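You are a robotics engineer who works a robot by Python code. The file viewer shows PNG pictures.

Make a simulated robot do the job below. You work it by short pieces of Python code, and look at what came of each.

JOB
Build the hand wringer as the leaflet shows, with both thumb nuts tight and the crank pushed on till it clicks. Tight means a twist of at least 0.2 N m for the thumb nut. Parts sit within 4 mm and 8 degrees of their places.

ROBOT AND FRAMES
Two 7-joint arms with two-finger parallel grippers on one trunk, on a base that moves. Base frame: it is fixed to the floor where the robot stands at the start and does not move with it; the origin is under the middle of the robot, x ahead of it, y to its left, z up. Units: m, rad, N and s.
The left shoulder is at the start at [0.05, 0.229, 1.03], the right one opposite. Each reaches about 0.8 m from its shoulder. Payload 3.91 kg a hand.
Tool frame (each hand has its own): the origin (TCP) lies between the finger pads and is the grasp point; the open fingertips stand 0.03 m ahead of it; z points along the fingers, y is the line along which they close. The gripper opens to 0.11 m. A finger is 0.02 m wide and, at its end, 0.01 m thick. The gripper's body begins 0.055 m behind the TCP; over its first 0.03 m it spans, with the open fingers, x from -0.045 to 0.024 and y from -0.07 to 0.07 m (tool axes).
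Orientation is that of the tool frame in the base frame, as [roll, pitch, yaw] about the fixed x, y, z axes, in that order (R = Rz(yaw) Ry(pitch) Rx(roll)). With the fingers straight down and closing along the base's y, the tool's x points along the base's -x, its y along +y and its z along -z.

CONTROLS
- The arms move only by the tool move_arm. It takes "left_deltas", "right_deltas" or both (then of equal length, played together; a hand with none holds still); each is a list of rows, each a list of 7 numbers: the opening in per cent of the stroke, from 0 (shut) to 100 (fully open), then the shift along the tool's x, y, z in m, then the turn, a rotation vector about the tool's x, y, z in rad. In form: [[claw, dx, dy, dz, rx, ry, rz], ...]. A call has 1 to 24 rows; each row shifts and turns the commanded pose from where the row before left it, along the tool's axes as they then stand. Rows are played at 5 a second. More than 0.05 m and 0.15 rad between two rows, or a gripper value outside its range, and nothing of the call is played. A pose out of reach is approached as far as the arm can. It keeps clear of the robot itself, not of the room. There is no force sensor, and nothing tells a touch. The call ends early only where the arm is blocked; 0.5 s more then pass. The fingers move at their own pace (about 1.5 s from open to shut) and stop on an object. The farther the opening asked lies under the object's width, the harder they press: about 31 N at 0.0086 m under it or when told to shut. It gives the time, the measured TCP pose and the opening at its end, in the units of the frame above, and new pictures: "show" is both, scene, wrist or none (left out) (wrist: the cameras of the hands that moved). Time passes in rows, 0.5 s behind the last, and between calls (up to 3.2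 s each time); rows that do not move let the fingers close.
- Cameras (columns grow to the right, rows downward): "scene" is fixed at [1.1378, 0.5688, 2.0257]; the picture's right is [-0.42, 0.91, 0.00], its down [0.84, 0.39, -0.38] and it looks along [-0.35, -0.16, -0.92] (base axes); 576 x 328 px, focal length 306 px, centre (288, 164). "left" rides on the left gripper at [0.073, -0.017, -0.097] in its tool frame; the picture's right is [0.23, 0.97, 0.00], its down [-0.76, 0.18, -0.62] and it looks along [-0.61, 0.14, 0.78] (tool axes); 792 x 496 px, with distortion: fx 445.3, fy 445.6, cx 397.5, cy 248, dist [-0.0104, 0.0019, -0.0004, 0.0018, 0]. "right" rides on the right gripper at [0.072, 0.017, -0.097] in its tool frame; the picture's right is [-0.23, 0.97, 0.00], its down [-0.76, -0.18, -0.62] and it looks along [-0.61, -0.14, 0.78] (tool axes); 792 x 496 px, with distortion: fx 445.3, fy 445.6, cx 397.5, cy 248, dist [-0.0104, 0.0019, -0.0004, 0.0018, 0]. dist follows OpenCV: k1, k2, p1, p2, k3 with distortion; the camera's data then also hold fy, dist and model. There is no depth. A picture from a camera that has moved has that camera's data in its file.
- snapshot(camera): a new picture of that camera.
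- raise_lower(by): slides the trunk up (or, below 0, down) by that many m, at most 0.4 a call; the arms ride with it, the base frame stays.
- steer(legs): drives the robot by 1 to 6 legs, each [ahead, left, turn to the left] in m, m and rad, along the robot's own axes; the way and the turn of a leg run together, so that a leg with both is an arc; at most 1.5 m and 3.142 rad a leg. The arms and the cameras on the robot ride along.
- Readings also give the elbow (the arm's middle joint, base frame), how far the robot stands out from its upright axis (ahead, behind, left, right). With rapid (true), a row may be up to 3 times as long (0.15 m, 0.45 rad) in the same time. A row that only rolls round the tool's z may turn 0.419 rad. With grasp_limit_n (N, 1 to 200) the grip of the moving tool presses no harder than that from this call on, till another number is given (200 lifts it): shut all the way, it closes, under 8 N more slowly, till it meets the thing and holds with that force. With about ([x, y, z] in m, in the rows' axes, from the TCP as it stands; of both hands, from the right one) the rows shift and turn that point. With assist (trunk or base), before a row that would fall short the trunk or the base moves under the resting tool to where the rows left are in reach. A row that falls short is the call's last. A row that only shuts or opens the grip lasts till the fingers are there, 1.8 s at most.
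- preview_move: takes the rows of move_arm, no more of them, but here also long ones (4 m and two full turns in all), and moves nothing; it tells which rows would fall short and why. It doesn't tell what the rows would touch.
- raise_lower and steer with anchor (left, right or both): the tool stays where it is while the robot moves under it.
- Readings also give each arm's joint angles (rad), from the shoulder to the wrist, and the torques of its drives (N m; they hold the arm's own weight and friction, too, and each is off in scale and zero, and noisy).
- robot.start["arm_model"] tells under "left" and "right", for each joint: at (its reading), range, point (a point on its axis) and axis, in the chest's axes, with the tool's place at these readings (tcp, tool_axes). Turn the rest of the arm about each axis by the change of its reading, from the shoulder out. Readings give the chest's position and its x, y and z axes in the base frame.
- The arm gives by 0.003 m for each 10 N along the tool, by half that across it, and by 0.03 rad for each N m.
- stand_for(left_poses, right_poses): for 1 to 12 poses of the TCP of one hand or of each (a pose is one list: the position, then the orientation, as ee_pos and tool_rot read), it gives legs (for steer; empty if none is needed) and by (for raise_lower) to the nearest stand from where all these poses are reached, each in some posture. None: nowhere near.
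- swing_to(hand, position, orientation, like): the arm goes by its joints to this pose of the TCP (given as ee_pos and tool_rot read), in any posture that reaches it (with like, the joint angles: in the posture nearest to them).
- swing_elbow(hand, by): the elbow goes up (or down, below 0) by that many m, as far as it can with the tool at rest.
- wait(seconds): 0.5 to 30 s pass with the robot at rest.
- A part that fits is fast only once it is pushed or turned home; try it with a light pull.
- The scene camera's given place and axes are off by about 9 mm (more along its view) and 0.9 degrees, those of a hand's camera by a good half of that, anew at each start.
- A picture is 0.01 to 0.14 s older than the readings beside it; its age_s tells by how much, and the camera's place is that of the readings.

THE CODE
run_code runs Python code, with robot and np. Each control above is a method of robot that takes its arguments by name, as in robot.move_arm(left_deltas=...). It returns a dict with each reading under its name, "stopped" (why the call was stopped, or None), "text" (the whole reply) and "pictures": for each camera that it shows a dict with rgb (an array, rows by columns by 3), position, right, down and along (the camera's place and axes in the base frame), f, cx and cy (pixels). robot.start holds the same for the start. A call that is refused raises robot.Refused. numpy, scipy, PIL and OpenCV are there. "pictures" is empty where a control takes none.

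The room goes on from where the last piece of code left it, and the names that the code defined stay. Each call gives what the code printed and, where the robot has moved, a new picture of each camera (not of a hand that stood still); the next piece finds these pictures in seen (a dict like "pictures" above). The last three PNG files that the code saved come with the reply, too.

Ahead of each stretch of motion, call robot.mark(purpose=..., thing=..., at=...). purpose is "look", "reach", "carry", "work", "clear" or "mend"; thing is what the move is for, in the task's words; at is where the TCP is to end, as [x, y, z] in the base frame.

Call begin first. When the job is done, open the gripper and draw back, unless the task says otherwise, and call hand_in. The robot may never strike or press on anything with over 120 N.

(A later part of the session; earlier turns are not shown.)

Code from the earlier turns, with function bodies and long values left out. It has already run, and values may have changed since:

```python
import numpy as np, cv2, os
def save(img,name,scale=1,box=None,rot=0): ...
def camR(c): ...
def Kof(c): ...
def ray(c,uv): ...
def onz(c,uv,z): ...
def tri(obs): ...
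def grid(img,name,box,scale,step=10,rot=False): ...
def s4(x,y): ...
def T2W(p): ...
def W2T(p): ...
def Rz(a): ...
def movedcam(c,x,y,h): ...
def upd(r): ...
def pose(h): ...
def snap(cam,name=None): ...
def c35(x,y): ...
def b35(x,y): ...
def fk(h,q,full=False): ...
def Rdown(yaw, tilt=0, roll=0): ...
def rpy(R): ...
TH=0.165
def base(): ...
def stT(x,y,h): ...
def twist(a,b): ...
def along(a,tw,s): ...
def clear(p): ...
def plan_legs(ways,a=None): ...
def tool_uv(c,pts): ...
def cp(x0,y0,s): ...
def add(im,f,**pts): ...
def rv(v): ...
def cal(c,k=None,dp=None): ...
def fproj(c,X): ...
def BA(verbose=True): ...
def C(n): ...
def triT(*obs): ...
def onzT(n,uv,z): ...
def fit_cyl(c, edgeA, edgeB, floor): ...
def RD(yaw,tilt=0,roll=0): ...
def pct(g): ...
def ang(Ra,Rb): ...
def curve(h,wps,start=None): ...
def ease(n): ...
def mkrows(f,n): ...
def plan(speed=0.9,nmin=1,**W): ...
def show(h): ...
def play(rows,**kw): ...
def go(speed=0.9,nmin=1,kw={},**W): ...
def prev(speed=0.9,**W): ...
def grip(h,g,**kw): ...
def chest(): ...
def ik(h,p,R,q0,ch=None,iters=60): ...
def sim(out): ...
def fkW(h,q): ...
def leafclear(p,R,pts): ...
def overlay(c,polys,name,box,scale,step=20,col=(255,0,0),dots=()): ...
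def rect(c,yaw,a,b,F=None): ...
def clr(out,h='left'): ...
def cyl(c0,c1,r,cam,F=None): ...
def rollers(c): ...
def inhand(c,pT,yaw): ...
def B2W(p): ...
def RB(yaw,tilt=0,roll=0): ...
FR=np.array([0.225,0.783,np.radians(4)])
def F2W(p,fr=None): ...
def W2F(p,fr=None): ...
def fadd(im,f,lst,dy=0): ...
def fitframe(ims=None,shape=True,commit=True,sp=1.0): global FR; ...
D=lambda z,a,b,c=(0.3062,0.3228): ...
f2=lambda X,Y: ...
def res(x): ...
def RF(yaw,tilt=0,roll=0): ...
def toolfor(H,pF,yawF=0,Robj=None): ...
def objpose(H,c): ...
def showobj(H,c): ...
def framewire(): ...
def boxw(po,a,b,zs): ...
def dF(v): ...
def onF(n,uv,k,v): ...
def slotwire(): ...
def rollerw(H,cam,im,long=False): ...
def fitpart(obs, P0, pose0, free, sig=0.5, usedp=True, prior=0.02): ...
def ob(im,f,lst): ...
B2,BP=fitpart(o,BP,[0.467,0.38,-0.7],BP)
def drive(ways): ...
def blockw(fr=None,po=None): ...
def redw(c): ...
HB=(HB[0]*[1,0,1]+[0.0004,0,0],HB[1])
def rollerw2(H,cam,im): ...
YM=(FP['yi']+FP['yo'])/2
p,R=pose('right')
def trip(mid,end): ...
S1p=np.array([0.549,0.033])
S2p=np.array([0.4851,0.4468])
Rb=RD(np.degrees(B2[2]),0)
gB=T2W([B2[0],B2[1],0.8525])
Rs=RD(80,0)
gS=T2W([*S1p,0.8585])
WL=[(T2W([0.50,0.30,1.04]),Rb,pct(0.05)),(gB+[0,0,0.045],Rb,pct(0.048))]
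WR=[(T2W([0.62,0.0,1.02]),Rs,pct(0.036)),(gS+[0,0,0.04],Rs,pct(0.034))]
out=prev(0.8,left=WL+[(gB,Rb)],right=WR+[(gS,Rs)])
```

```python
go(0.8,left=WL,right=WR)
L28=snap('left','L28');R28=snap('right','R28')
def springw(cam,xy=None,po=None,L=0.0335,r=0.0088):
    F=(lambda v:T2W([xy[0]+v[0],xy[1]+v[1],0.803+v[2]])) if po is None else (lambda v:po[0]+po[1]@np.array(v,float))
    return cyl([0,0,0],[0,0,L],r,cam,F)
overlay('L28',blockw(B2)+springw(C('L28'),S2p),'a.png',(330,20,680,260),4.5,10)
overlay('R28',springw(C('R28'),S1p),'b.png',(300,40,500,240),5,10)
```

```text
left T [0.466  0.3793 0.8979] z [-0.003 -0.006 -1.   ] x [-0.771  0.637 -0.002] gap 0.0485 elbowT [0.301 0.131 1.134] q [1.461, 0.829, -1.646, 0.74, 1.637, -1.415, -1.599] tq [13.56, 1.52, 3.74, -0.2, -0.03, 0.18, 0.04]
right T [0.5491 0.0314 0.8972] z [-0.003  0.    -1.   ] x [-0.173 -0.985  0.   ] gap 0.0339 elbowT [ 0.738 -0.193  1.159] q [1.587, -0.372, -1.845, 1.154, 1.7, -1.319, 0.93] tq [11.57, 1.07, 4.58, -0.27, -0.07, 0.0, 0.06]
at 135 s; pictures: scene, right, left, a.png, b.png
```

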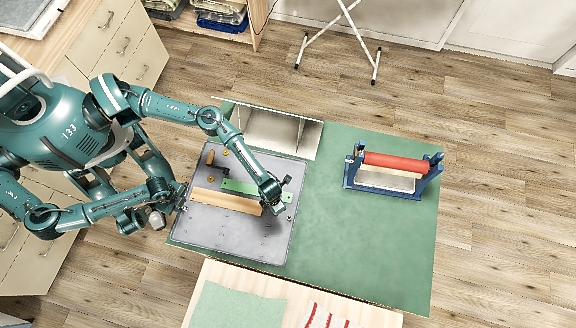

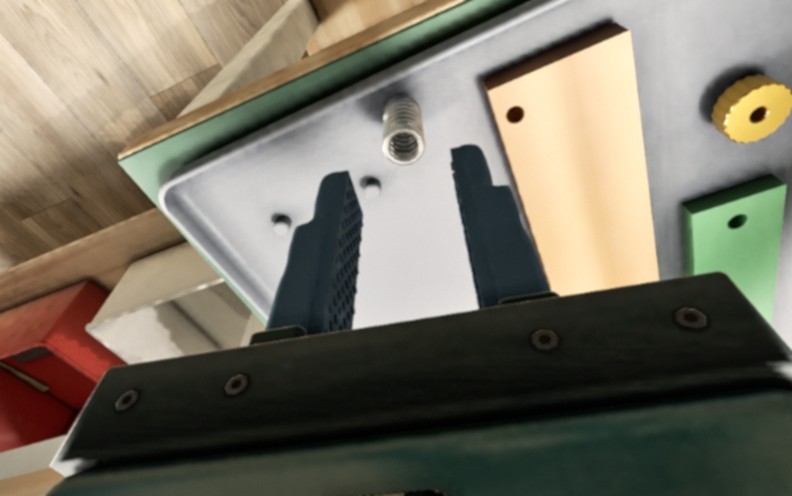

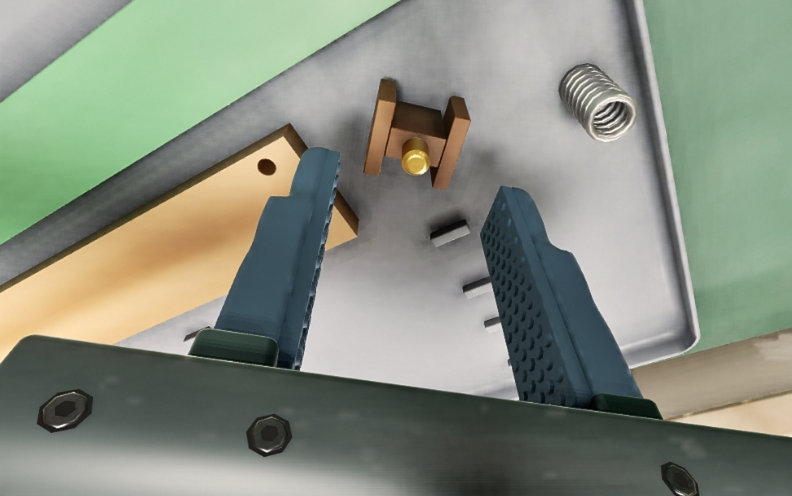

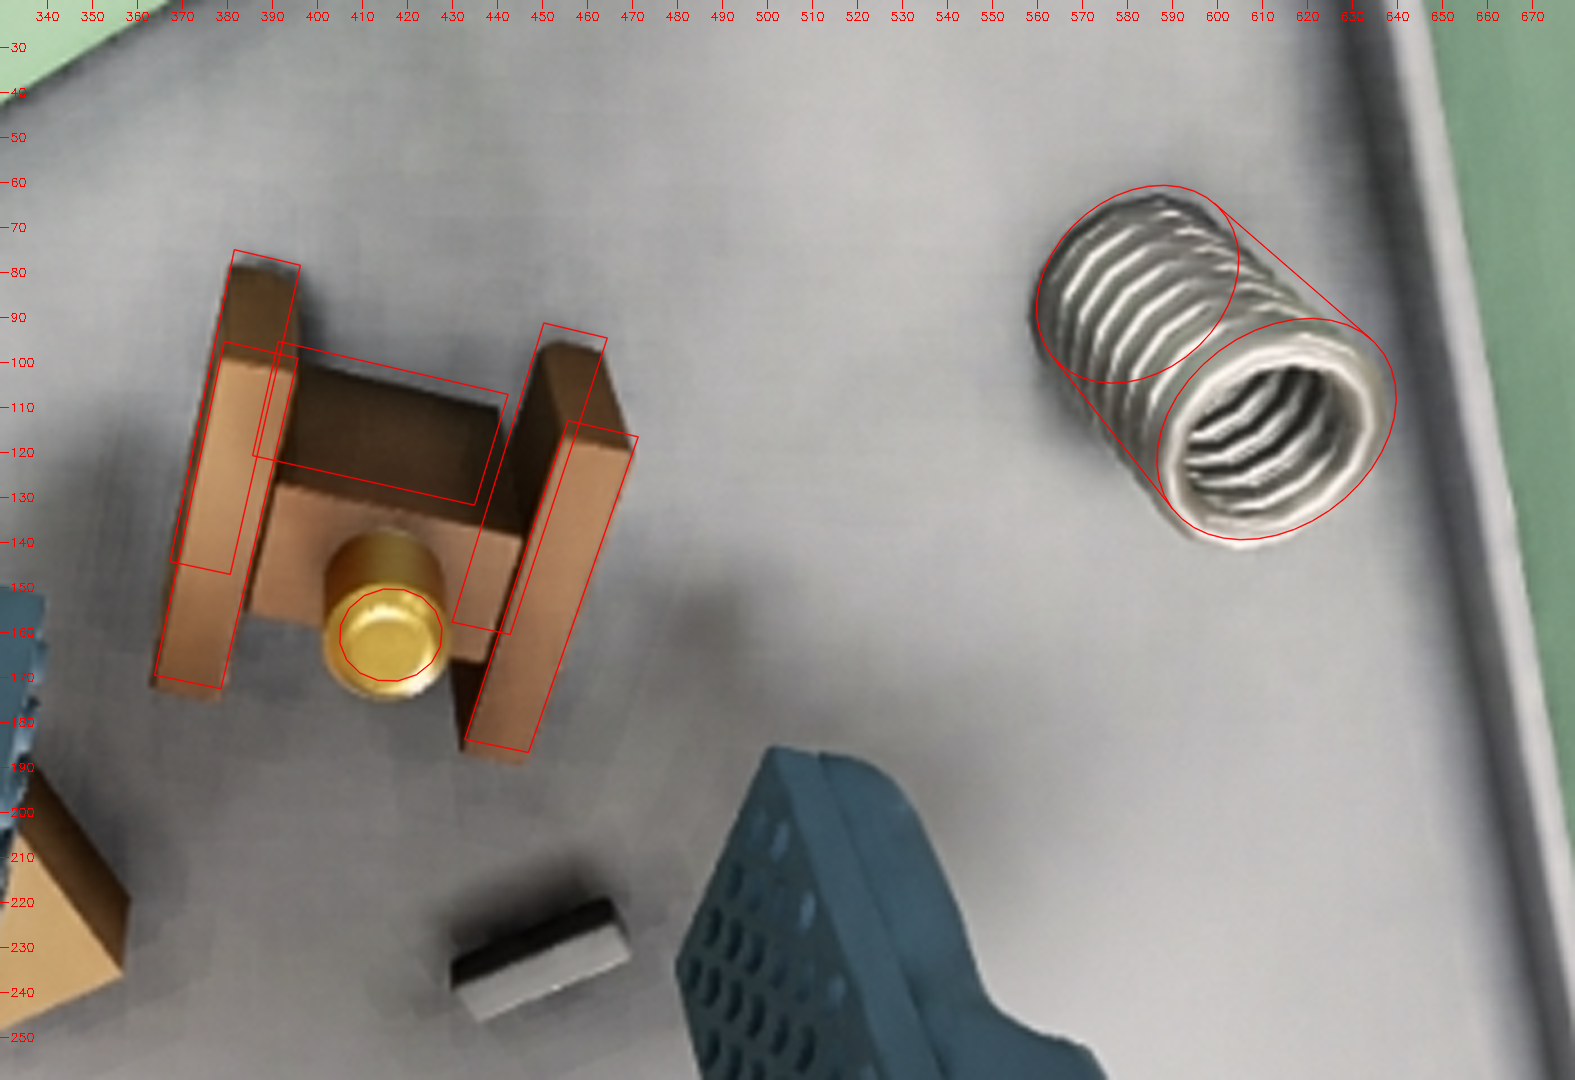

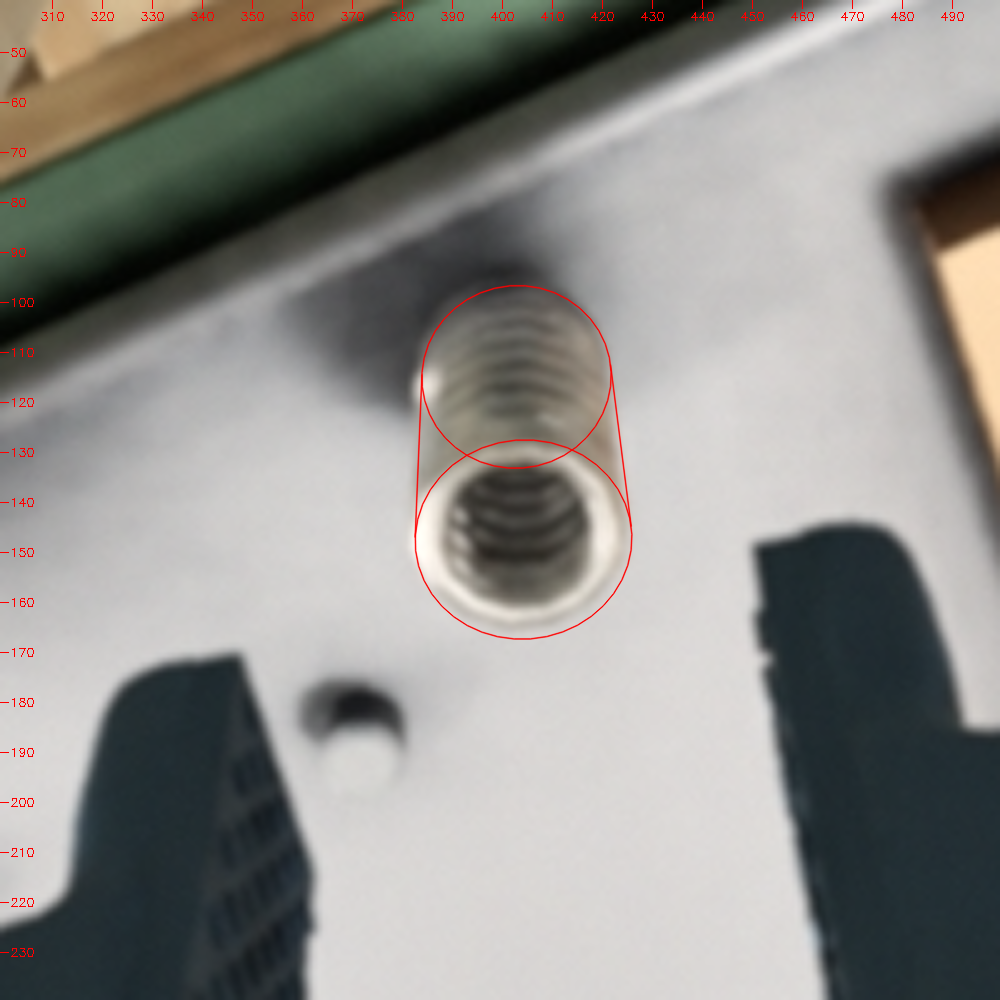

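```python
gB=gB-Rb[:,0]*0.001;gS=gS+Rs[:,0]*0.0005
go(0.5,left=[(gB,Rb,pct(0.046))],right=[(gS,Rs,pct(0.032))])
play({'left':[[0.,0,0,0,0,0,0]],'right':[[0.,0,0,0,0,0,0]]})
L29=snap('left','L29');R29=snap('right','R29')
Rt=np.diag([-1.,1,-1])
HB2=(np.array([0,0,C('L29')['tp'][2]-BP['z0']]),Rt);HS=(np.array([0,0,C('R29')['tp'][2]-0.803]),Rt);print(HB2[0],HS[0])
overlay('L29',blockw(po=objpose(HB2,'L29')),'a.png',(310,90,530,290),5,10)
overlay('R29',springw(C('R29'),po=objpose(HS,'R29')),'b.png',(320,90,500,250),6,10)
```

```text
left T [0.4661 0.3799 0.8538] z [ 0.005  0.006 -1.   ] x [-0.77   0.638  0.   ] gap 0.0463 elbowT [0.313 0.129 1.114] q [1.379, 0.782, -1.672, 0.658, 1.677, -1.311, -1.639] tq [14.17, 1.94, 3.29, -0.36, 0.02, 0.15, 0.02]
right T [0.5488 0.0333 0.8597] z [ 0.006  0.001 -1.   ] x [-0.175 -0.985 -0.002] gap 0.0323 elbowT [ 0.728 -0.193  1.136] q [1.508, -0.405, -1.911, 1.094, 1.662, -1.267, 0.918] tq [12.52, 0.2, 4.99, 0.28, 0.09, -0.07, 0.1]
left T [0.466 0.38  0.854] z [ 0.005  0.006 -1.   ] x [-0.77   0.638  0.   ] gap 0.033 elbowT [0.313 0.129 1.114] q [1.381, 0.782, -1.672, 0.658, 1.677, -1.311, -1.641] tq [13.62, 1.54, 3.4, -0.92, 0.05, 0.14, -0.02]
right T [0.5491 0.0335 0.8598] z [ 0.006  0.001 -1.   ] x [-0.175 -0.985 -0.002] gap 0.0168 elbowT [ 0.728 -0.193  1.136] q [1.508, -0.405, -1.911, 1.094, 1.662, -1.267, 0.918] tq [11.62, -0.33, 4.6, -0.14, 0.1, -0.09, 0.04]
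[0.    0.    0.051] [0.     0.     0.0568]
at 137 s; pictures: scene, right, left, a.png, b.png
```

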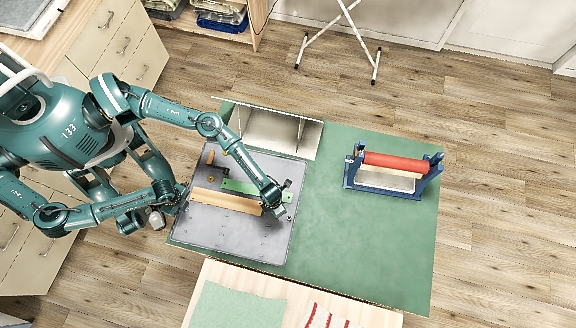

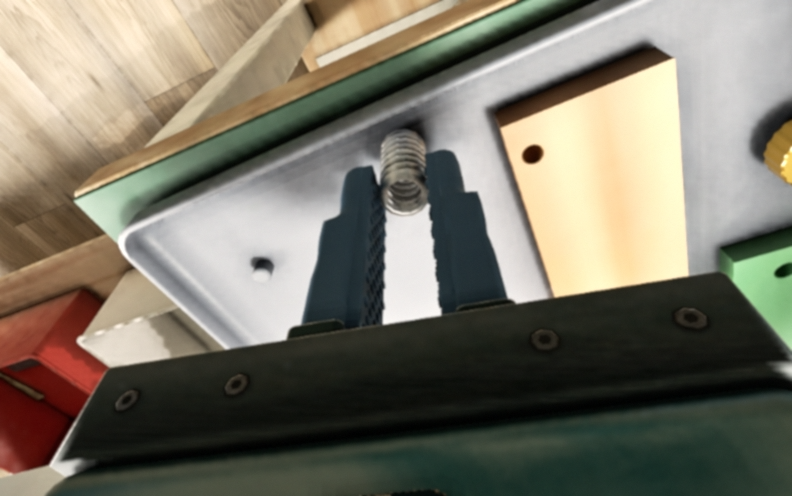

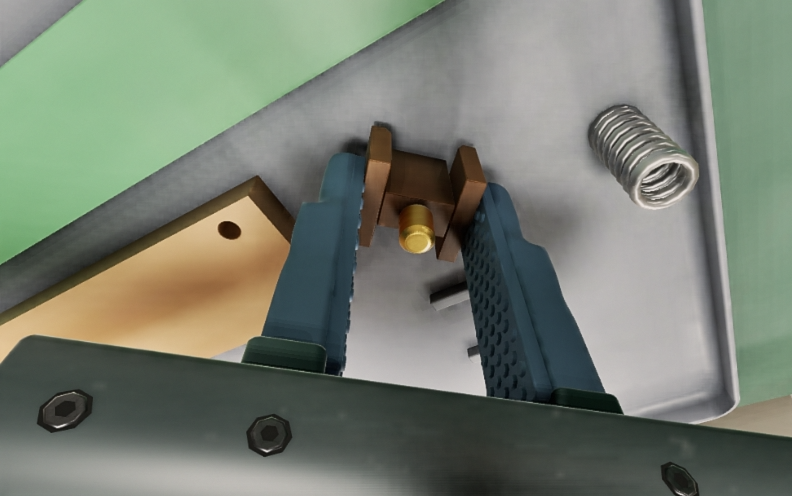

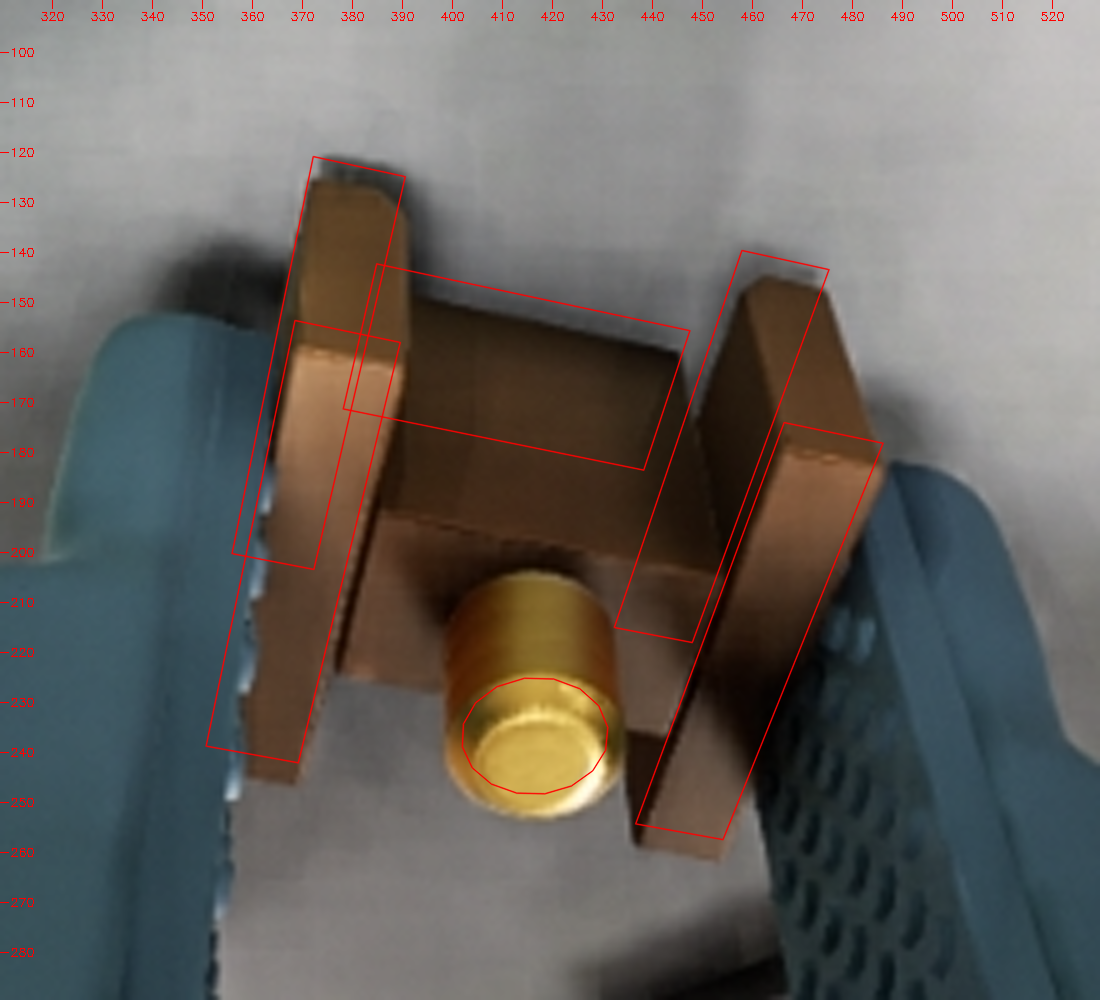

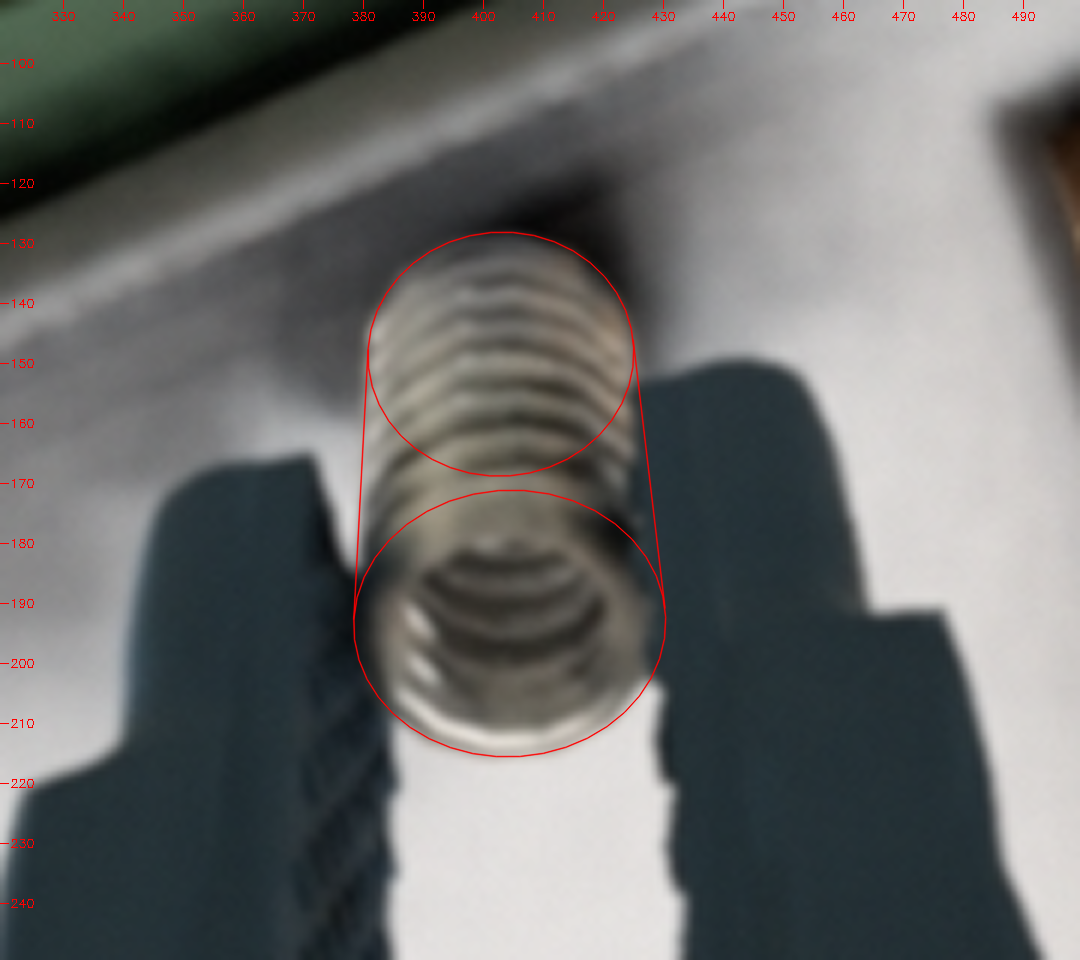

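```python
HB2=(np.array([-0.001,0,0.0503]),Rt)
robot.mark(purpose='carry',thing='second bearing block and spring',at=[float(x) for x in F2W([0,YM,1.028])])
pl,Rl=pose('left');pr,Rr_=pose('right')
WL=[(pl+[0,0,0.05],Rl),(B2W([0.53,0.40,1.06]),RB(-50,0)),(B2W([0.46,0.25,1.16]),RB(0,0))]
WR=[(pr+[0,0,0.05],Rr_),(B2W([0.41,0.02,1.05]),RB(20,0)),(B2W([0.45,-0.18,1.16]),RB(0,0))]
out=prev(left=WL,right=WR);print(clr(out).min())
go(left=WL,right=WR)
trip(stT(-0.34,-0.31,np.radians(26)),stT(-0.345,0.735,np.radians(4.3)))
show('left');show('right')
L30=snap('left','L30');R30=snap('right','R30')
blkR=lambda z=0.9745:blockw(po=(F2W([0,-YM,z]),Rz(TH+FR[2])))
overlay('R30',framewire()+blkR(),'a.png',(400,0,792,300),3.5)
overlay('L30',framewire()+blockw(po=objpose(HB2,'L30')),'b.png',(0,0,550,330),2.8)
```

```text
14 rows: every row is in reach
0.098
left T [0.5741 0.1414 1.1586] z [-0.002  0.    -1.   ] x [-0.685 -0.728  0.001] gap 0.033 elbowT [0.285 0.118 1.257] q [2.012, 0.826, -1.597, 1.593, 1.887, -1.861, 0.808] tq [11.02, -1.57, 5.77, -1.19, 0.23, 0.11, -0.05]
right T [ 0.8791 -0.159   1.16  ] z [-0.003 -0.002 -1.   ] x [-0.687 -0.727  0.004] gap 0.0168 elbowT [ 0.924 -0.447  1.275] q [2.046, 0.682, -1.625, 1.62, 1.96, -1.796, 0.976] tq [11.69, -0.66, 5.39, -1.82, 0.18, 0.0, 0.07]
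leg [-0.596  0.509 -0.362] clear table/cab [0.366 0.481]
at [-0.3397 -0.3199] 25.9 clock 145.4
leg [ 0.271  1.026 -0.377] clear table/cab [0.345 0.54 ]
at [-0.3506  0.7145] 5.0 clock 154.6
left T [0.0875 1.0055 1.158 ] z [-0.003  0.001 -1.   ] x [-0.997 -0.083  0.003] gap 0.033 elbowT [-0.14   1.179  1.259] q [2.012, 0.827, -1.595, 1.595, 1.887, -1.861, 0.808] tq [11.42, -2.07, 5.57, -1.59, 0.07, 0.07, -0.01]
right T [0.1177 0.578  1.1605] z [-0.005  0.002 -1.   ] x [-0.996 -0.085  0.005] gap 0.0168 elbowT [-0.041  0.335  1.277] q [2.044, 0.682, -1.625, 1.62, 1.958, -1.794, 0.976] tq [11.85, -0.87, 5.45, -1.49, 0.06, -0.07, 0.0]
at 155 s; pictures: scene, right, left, a.png, b.png
```

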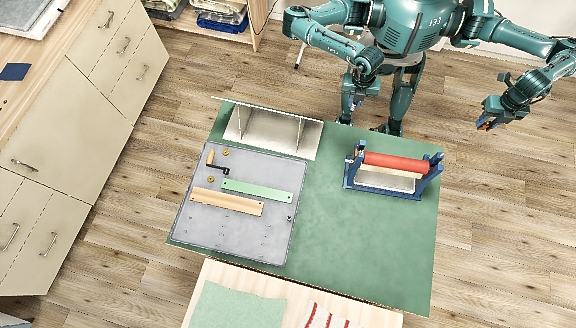

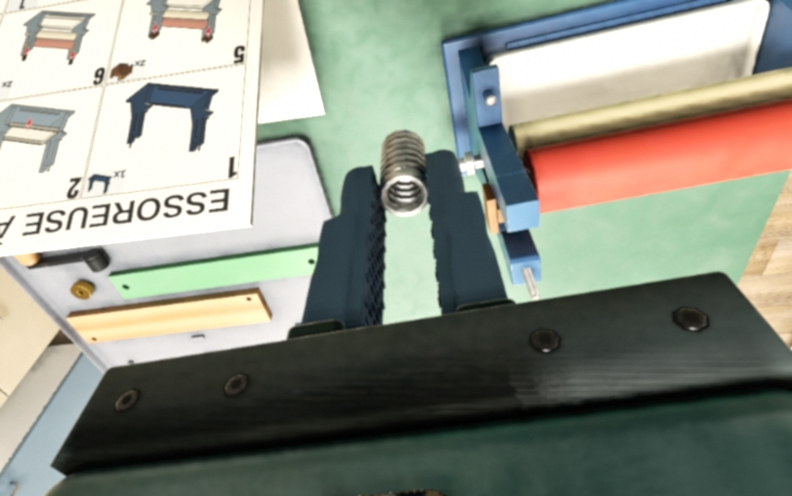

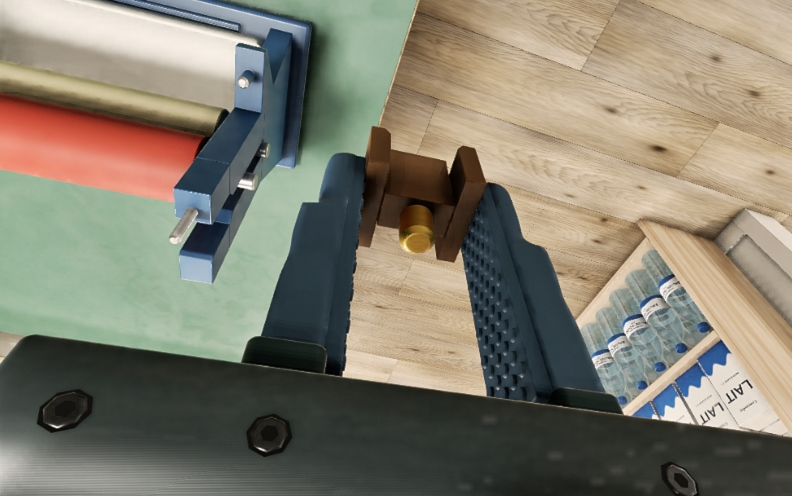

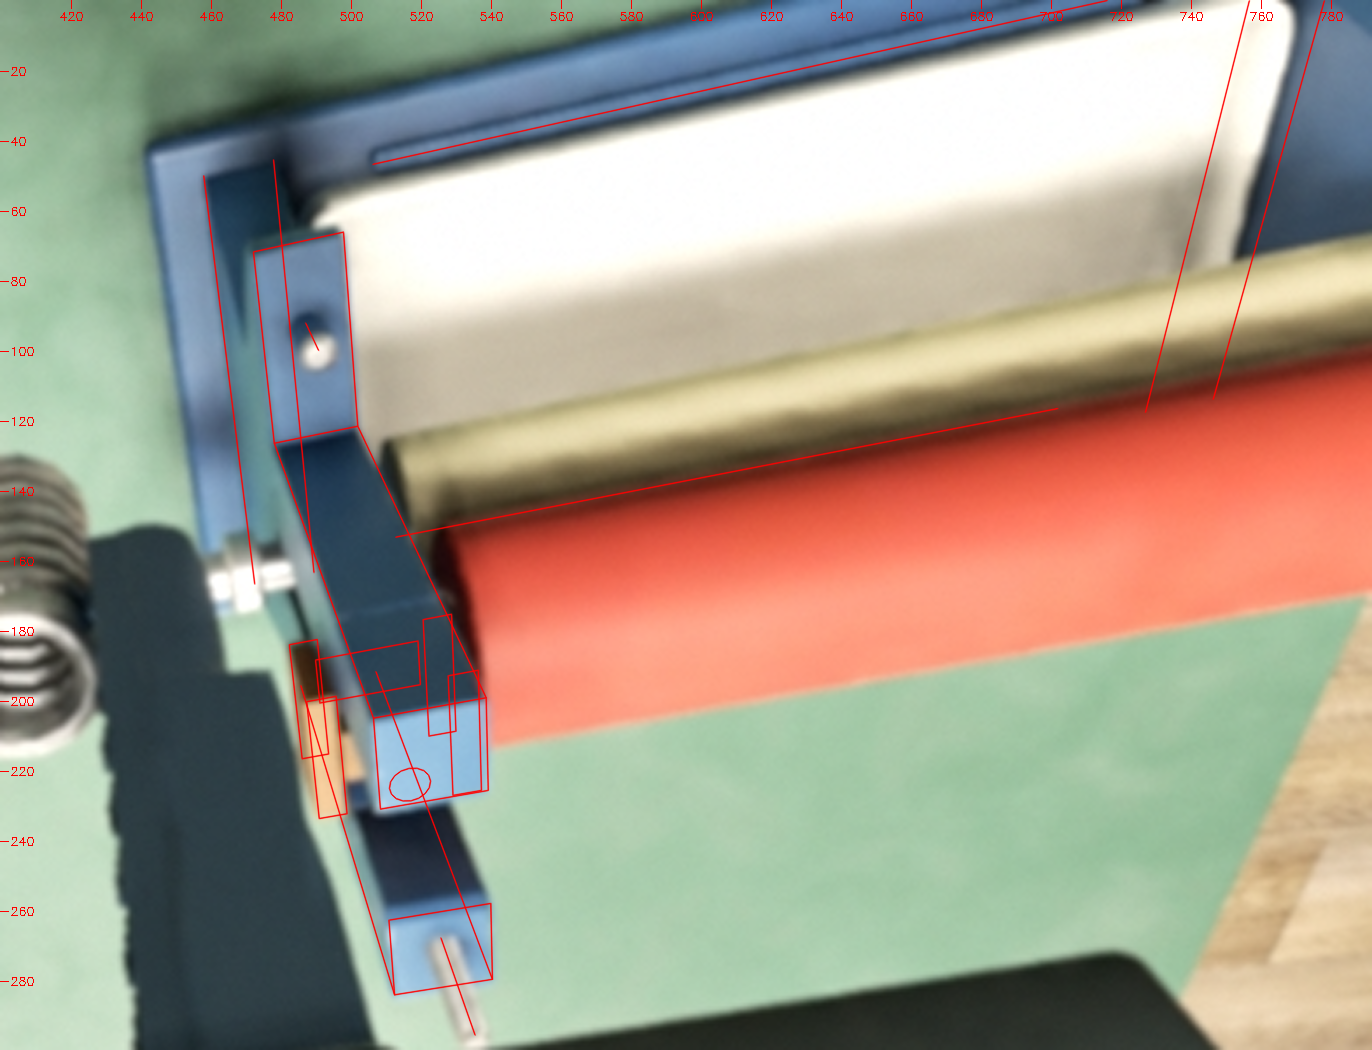

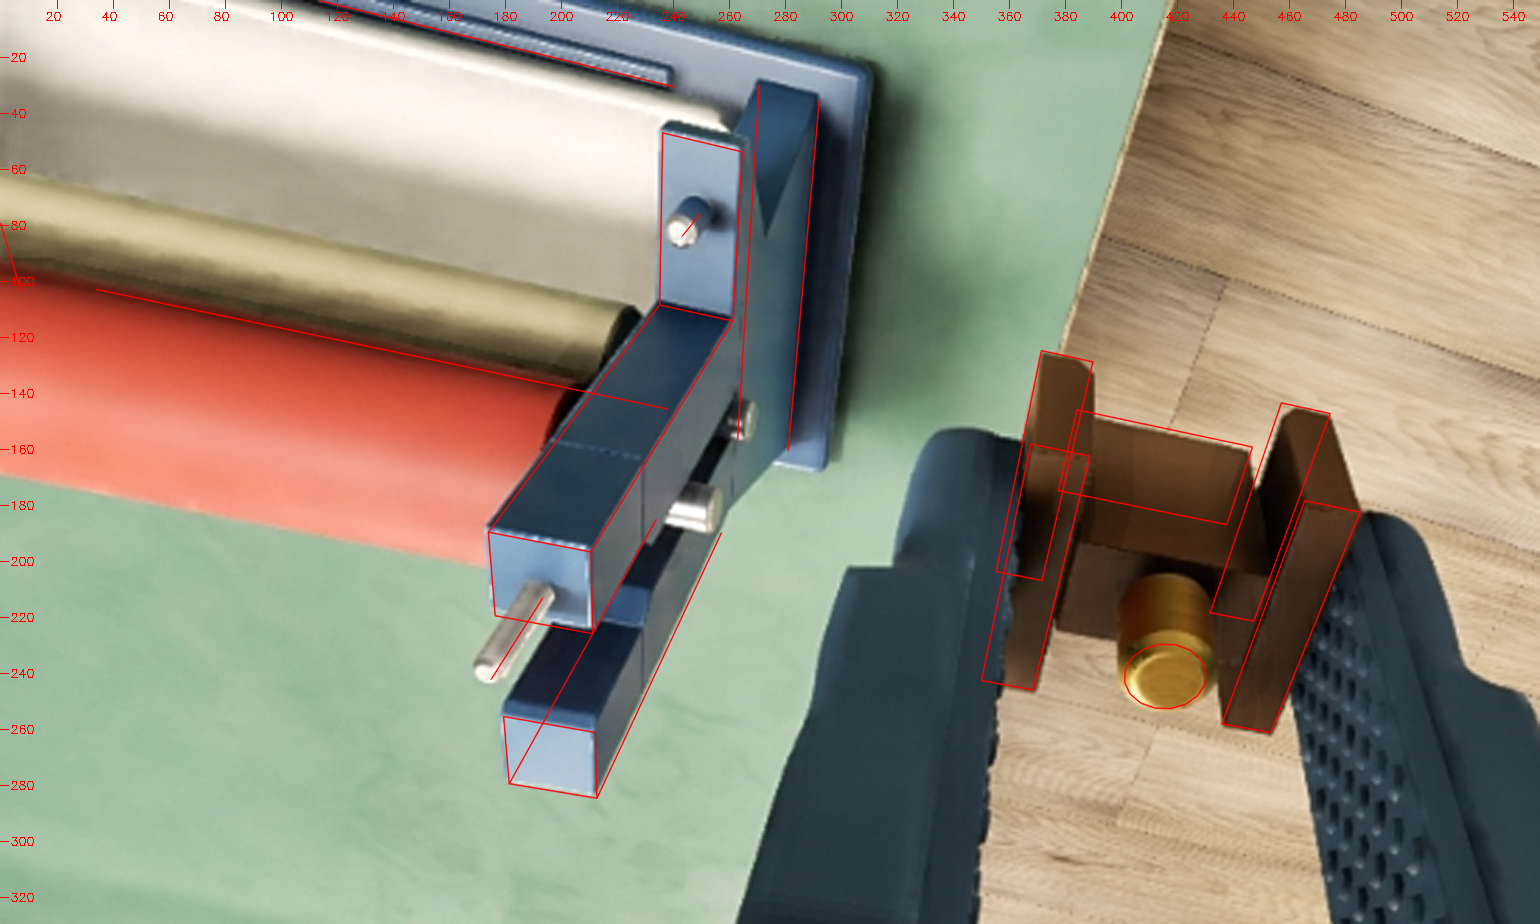

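```python
b1,RBp=toolfor(HB2,[0,YM,1.085]);b2,_=toolfor(HB2,[0,YM,1.0375])
s1,RSp=toolfor(HS,[0,-YM,1.085]);s2,_=toolfor(HS,[0,-YM,1.054])
go(0.7,left=[(b1,RBp),(b2,RBp)],right=[(s1,RSp),(s2,RSp)]);showobj(HB2,'left');showobj(HS,'right')
L31=snap('left','L31');R31=snap('right','R31')
overlay('L31',framewire()+blockw(po=objpose(HB2,'L31')),'a.png',(310,20,530,300),5,10)
overlay('R31',framewire()+blkR()+springw(C('R31'),po=objpose(HS,'R31')),'b.png',(320,20,480,240),6,10)
```

```text
left T [0.2046 0.9155 1.0879] z [ 0.001  0.004 -1.   ] x [-0.997 -0.078 -0.001] gap 0.033 elbowT [-0.048  1.071  1.236] q [1.829, 0.387, -1.642, 1.1, 1.768, -1.703, 0.705] tq [14.61, 0.24, 5.12, -1.06, 0.08, 0.15, -0.04]
right T [0.2259 0.6441 1.1105] z [ 0.001  0.004 -1.   ] x [-0.997 -0.075 -0.001] gap 0.0168 elbowT [0.008 0.439 1.249] q [1.888, 0.321, -1.684, 1.054, 1.843, -1.709, 0.747] tq [15.66, -0.13, 4.91, -1.05, 0.0, -0.05, 0.0]
obj F [-0.0006  0.1372  1.0376] rpy deg [ 0.21 -0.06  0.18]
obj F [-0.0006 -0.1351  1.0537] rpy deg [ 0.21 -0.06  0.01]
at 157 s; pictures: scene, right, left, a.png, b.png
```

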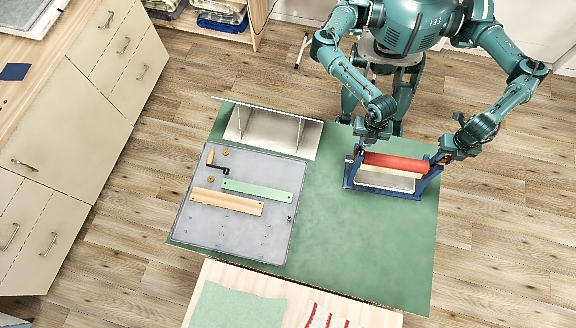

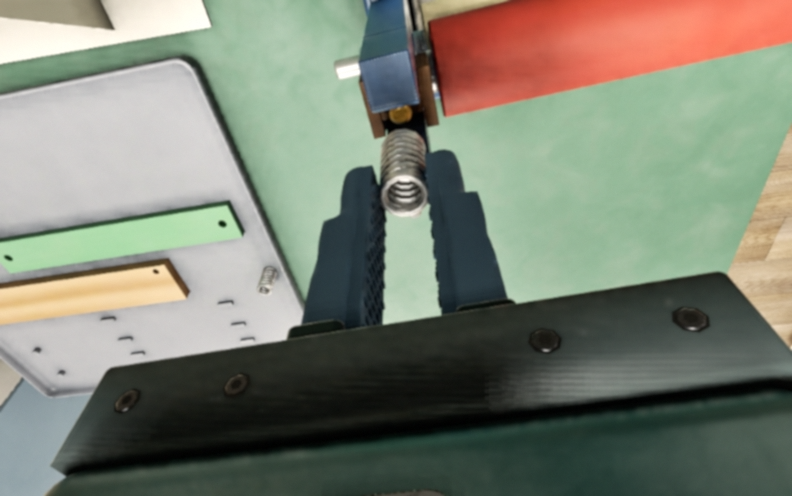

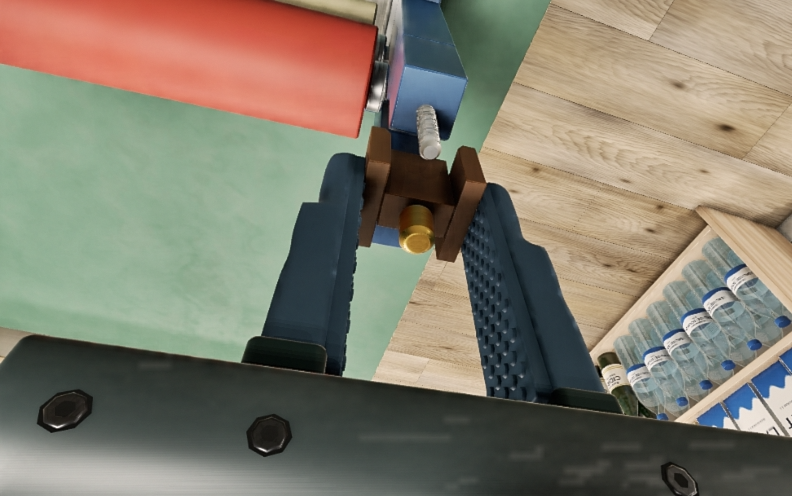

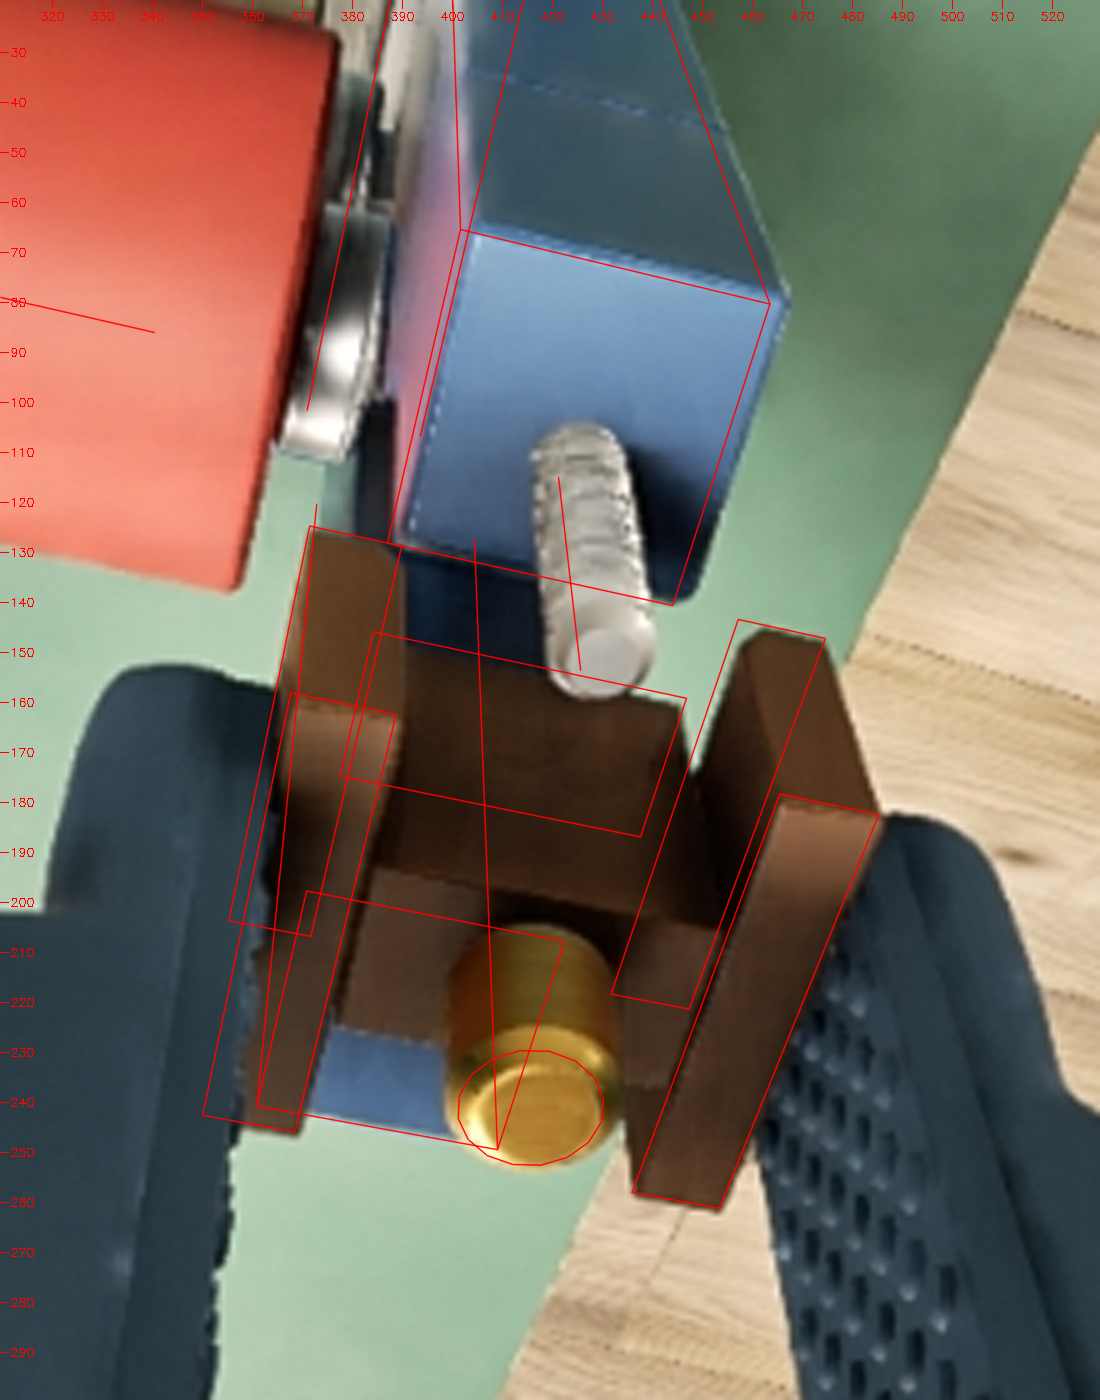

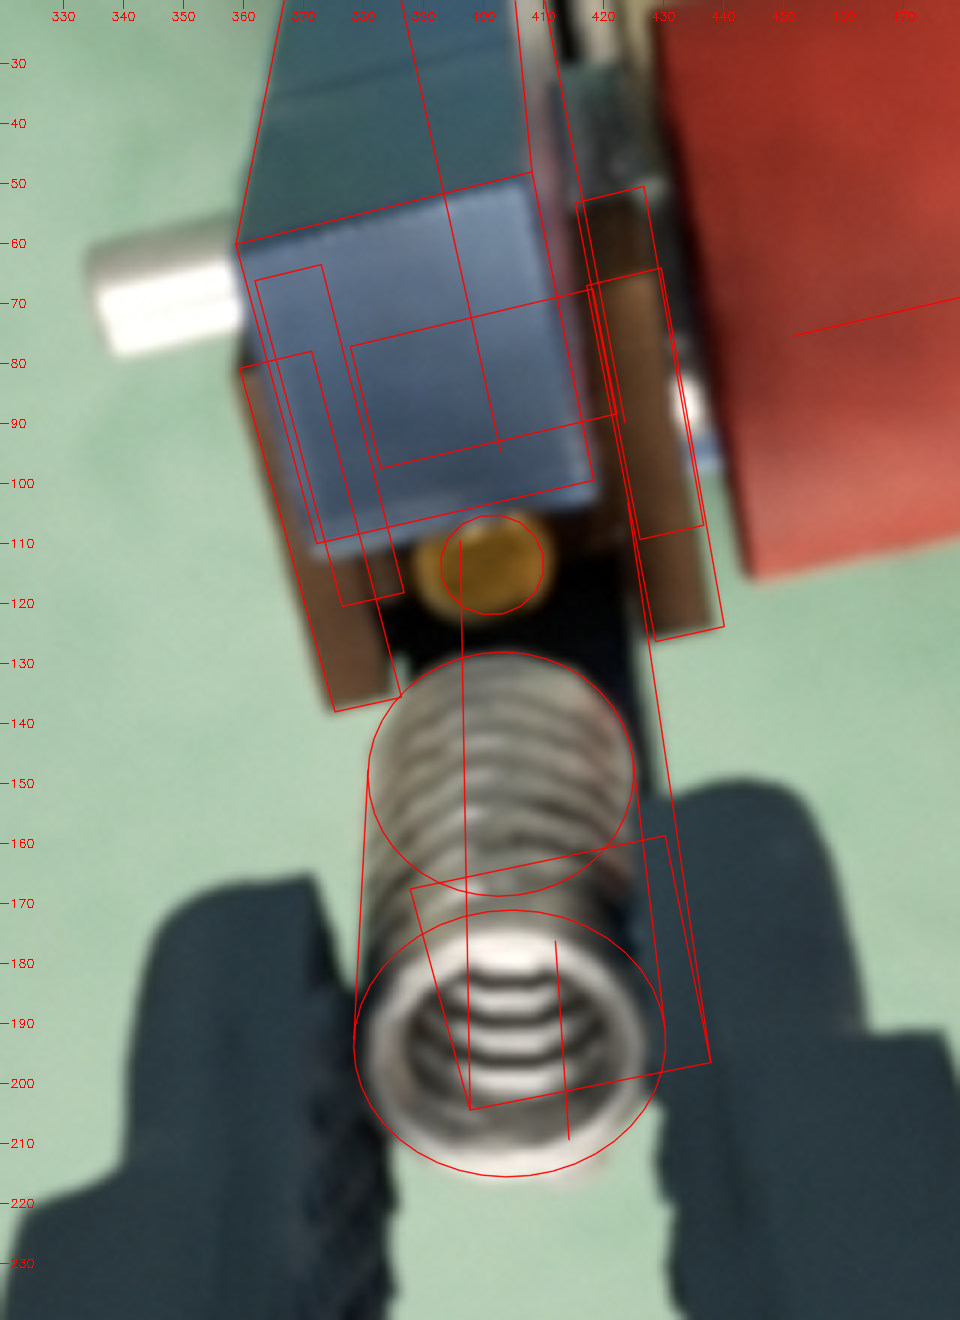

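```python
p,R=pose('left')
go(0.3,left=[(p+dF([0,-0.0009,-0.004]),R),(p+dF([0,-0.0009,-0.0612]),R)]);showobj(HB2,'left')
L32=snap('left','L32')
overlay('L32',framewire()+blockw(po=objpose(HB2,'L32')),'a.png',(290,20,560,360),4,10)
```

```text
left T [0.2058 0.9137 1.0276] z [ 0.001  0.004 -1.   ] x [-0.997 -0.078 -0.001] gap 0.033 elbowT [-0.044  1.078  1.207] q [1.745, 0.41, -1.689, 1.159, 1.733, -1.592, 0.73] tq [14.95, 0.38, 5.56, -0.93, 0.03, 0.27, -0.04]
obj F [0.0005 0.1353 0.9773] rpy deg [ 0.21 -0.06  0.18]
at 159 s; pictures: scene, left, a.png
```

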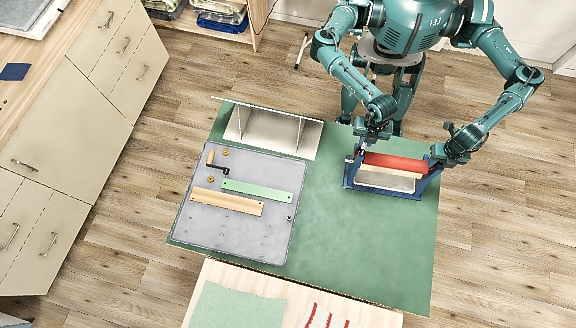

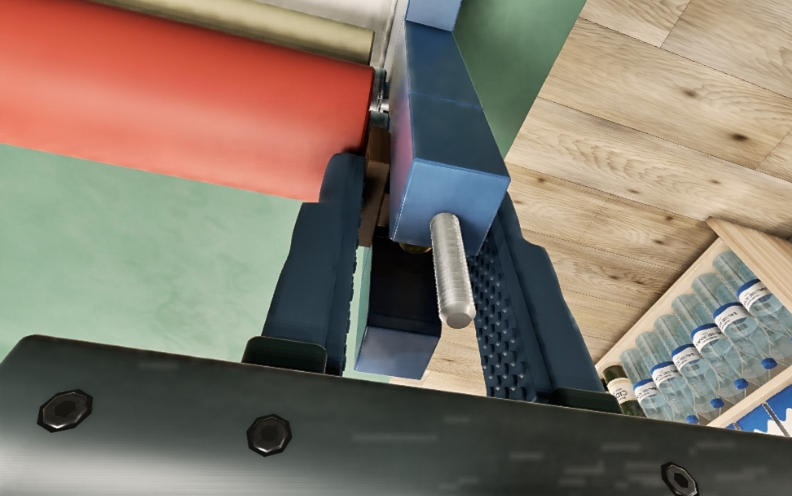

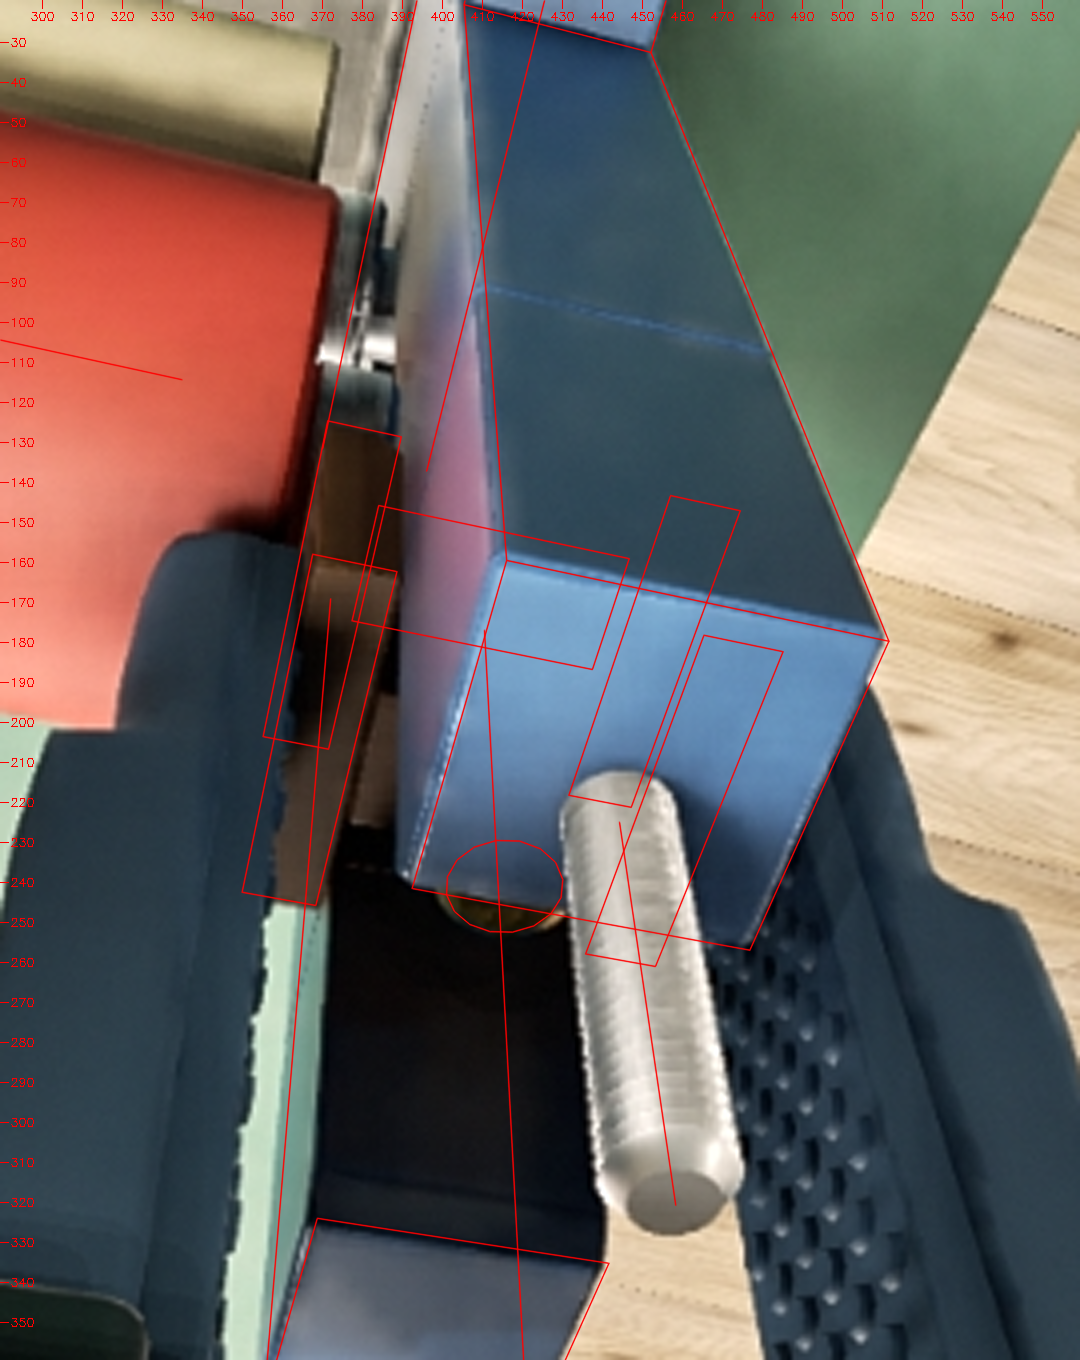

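```python
robot.mark(purpose='clear',thing='second bearing block',at=[float(x) for x in B2W([0.46,0.28,1.15])])
grip('left',pct(0.043))
p,R=pose('left')
go(left=[(p+[0,0,0.06],R),(p+dF([-0.015,0.01,0.10]),R),(B2W([0.47,0.27,1.15]),RB(0,0),pct(0.036))])
L33=snap('left','L33');R33=snap('right','R33')
robot.mark(purpose='carry',thing='spring',at=[float(x) for x in toolfor(HS,[0,-YM,1.005])[0]])
p,R=pose('right')
go(0.25,right=[(p+dF([0.0008,-0.0004,-0.01]),R),(p+dF([0.0008,-0.0004,-0.0485]),R)]);showobj(HS,'right')
R34=snap('right','R34')
blkL=lambda z=0.9745:blockw(po=(F2W([0,YM,z]),Rz(TH+FR[2])))
overlay('R34',framewire()+blkR()+springw(C('R34'),po=objpose(HS,'R34')),'b.png',(310,60,490,300),6,10)
overlay('L33',framewire()+blkL(),'a.png',(0,0,330,300),4,10)
```

```text
left T [0.2054 0.9129 1.0282] z [ 0.001  0.004 -1.   ] x [-0.997 -0.078 -0.001] gap 0.0428 elbowT [-0.046  1.08   1.21 ] q [1.745, 0.408, -1.689, 1.157, 1.733, -1.592, 0.731] tq [15.01, -0.2, 5.61, -0.84, 0.08, 0.14, 0.0]
left T [0.0945 1.0263 1.149 ] z [ 0.002 -0.002 -1.   ] x [-0.996 -0.084 -0.002] gap 0.0363 elbowT [-0.142  1.189  1.249] q [1.972, 0.86, -1.581, 1.578, 1.843, -1.857, 0.752] tq [11.74, -2.34, 5.71, -1.39, 0.17, 0.02, 0.01]
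right T [0.2256 0.6439 1.0637] z [ 0.001  0.004 -1.   ] x [-0.997 -0.077 -0.001] gap 0.0168 elbowT [0.013 0.432 1.231] q [1.808, 0.351, -1.696, 1.121, 1.792, -1.627, 0.775] tq [15.31, 0.45, 4.91, -1.16, -0.01, 0.0, -0.06]
obj F [-0.0008 -0.1352  1.0069] rpy deg [ 0.21 -0.06  0.13]
at 162 s; pictures: scene, right, left, b.png, a.png
```

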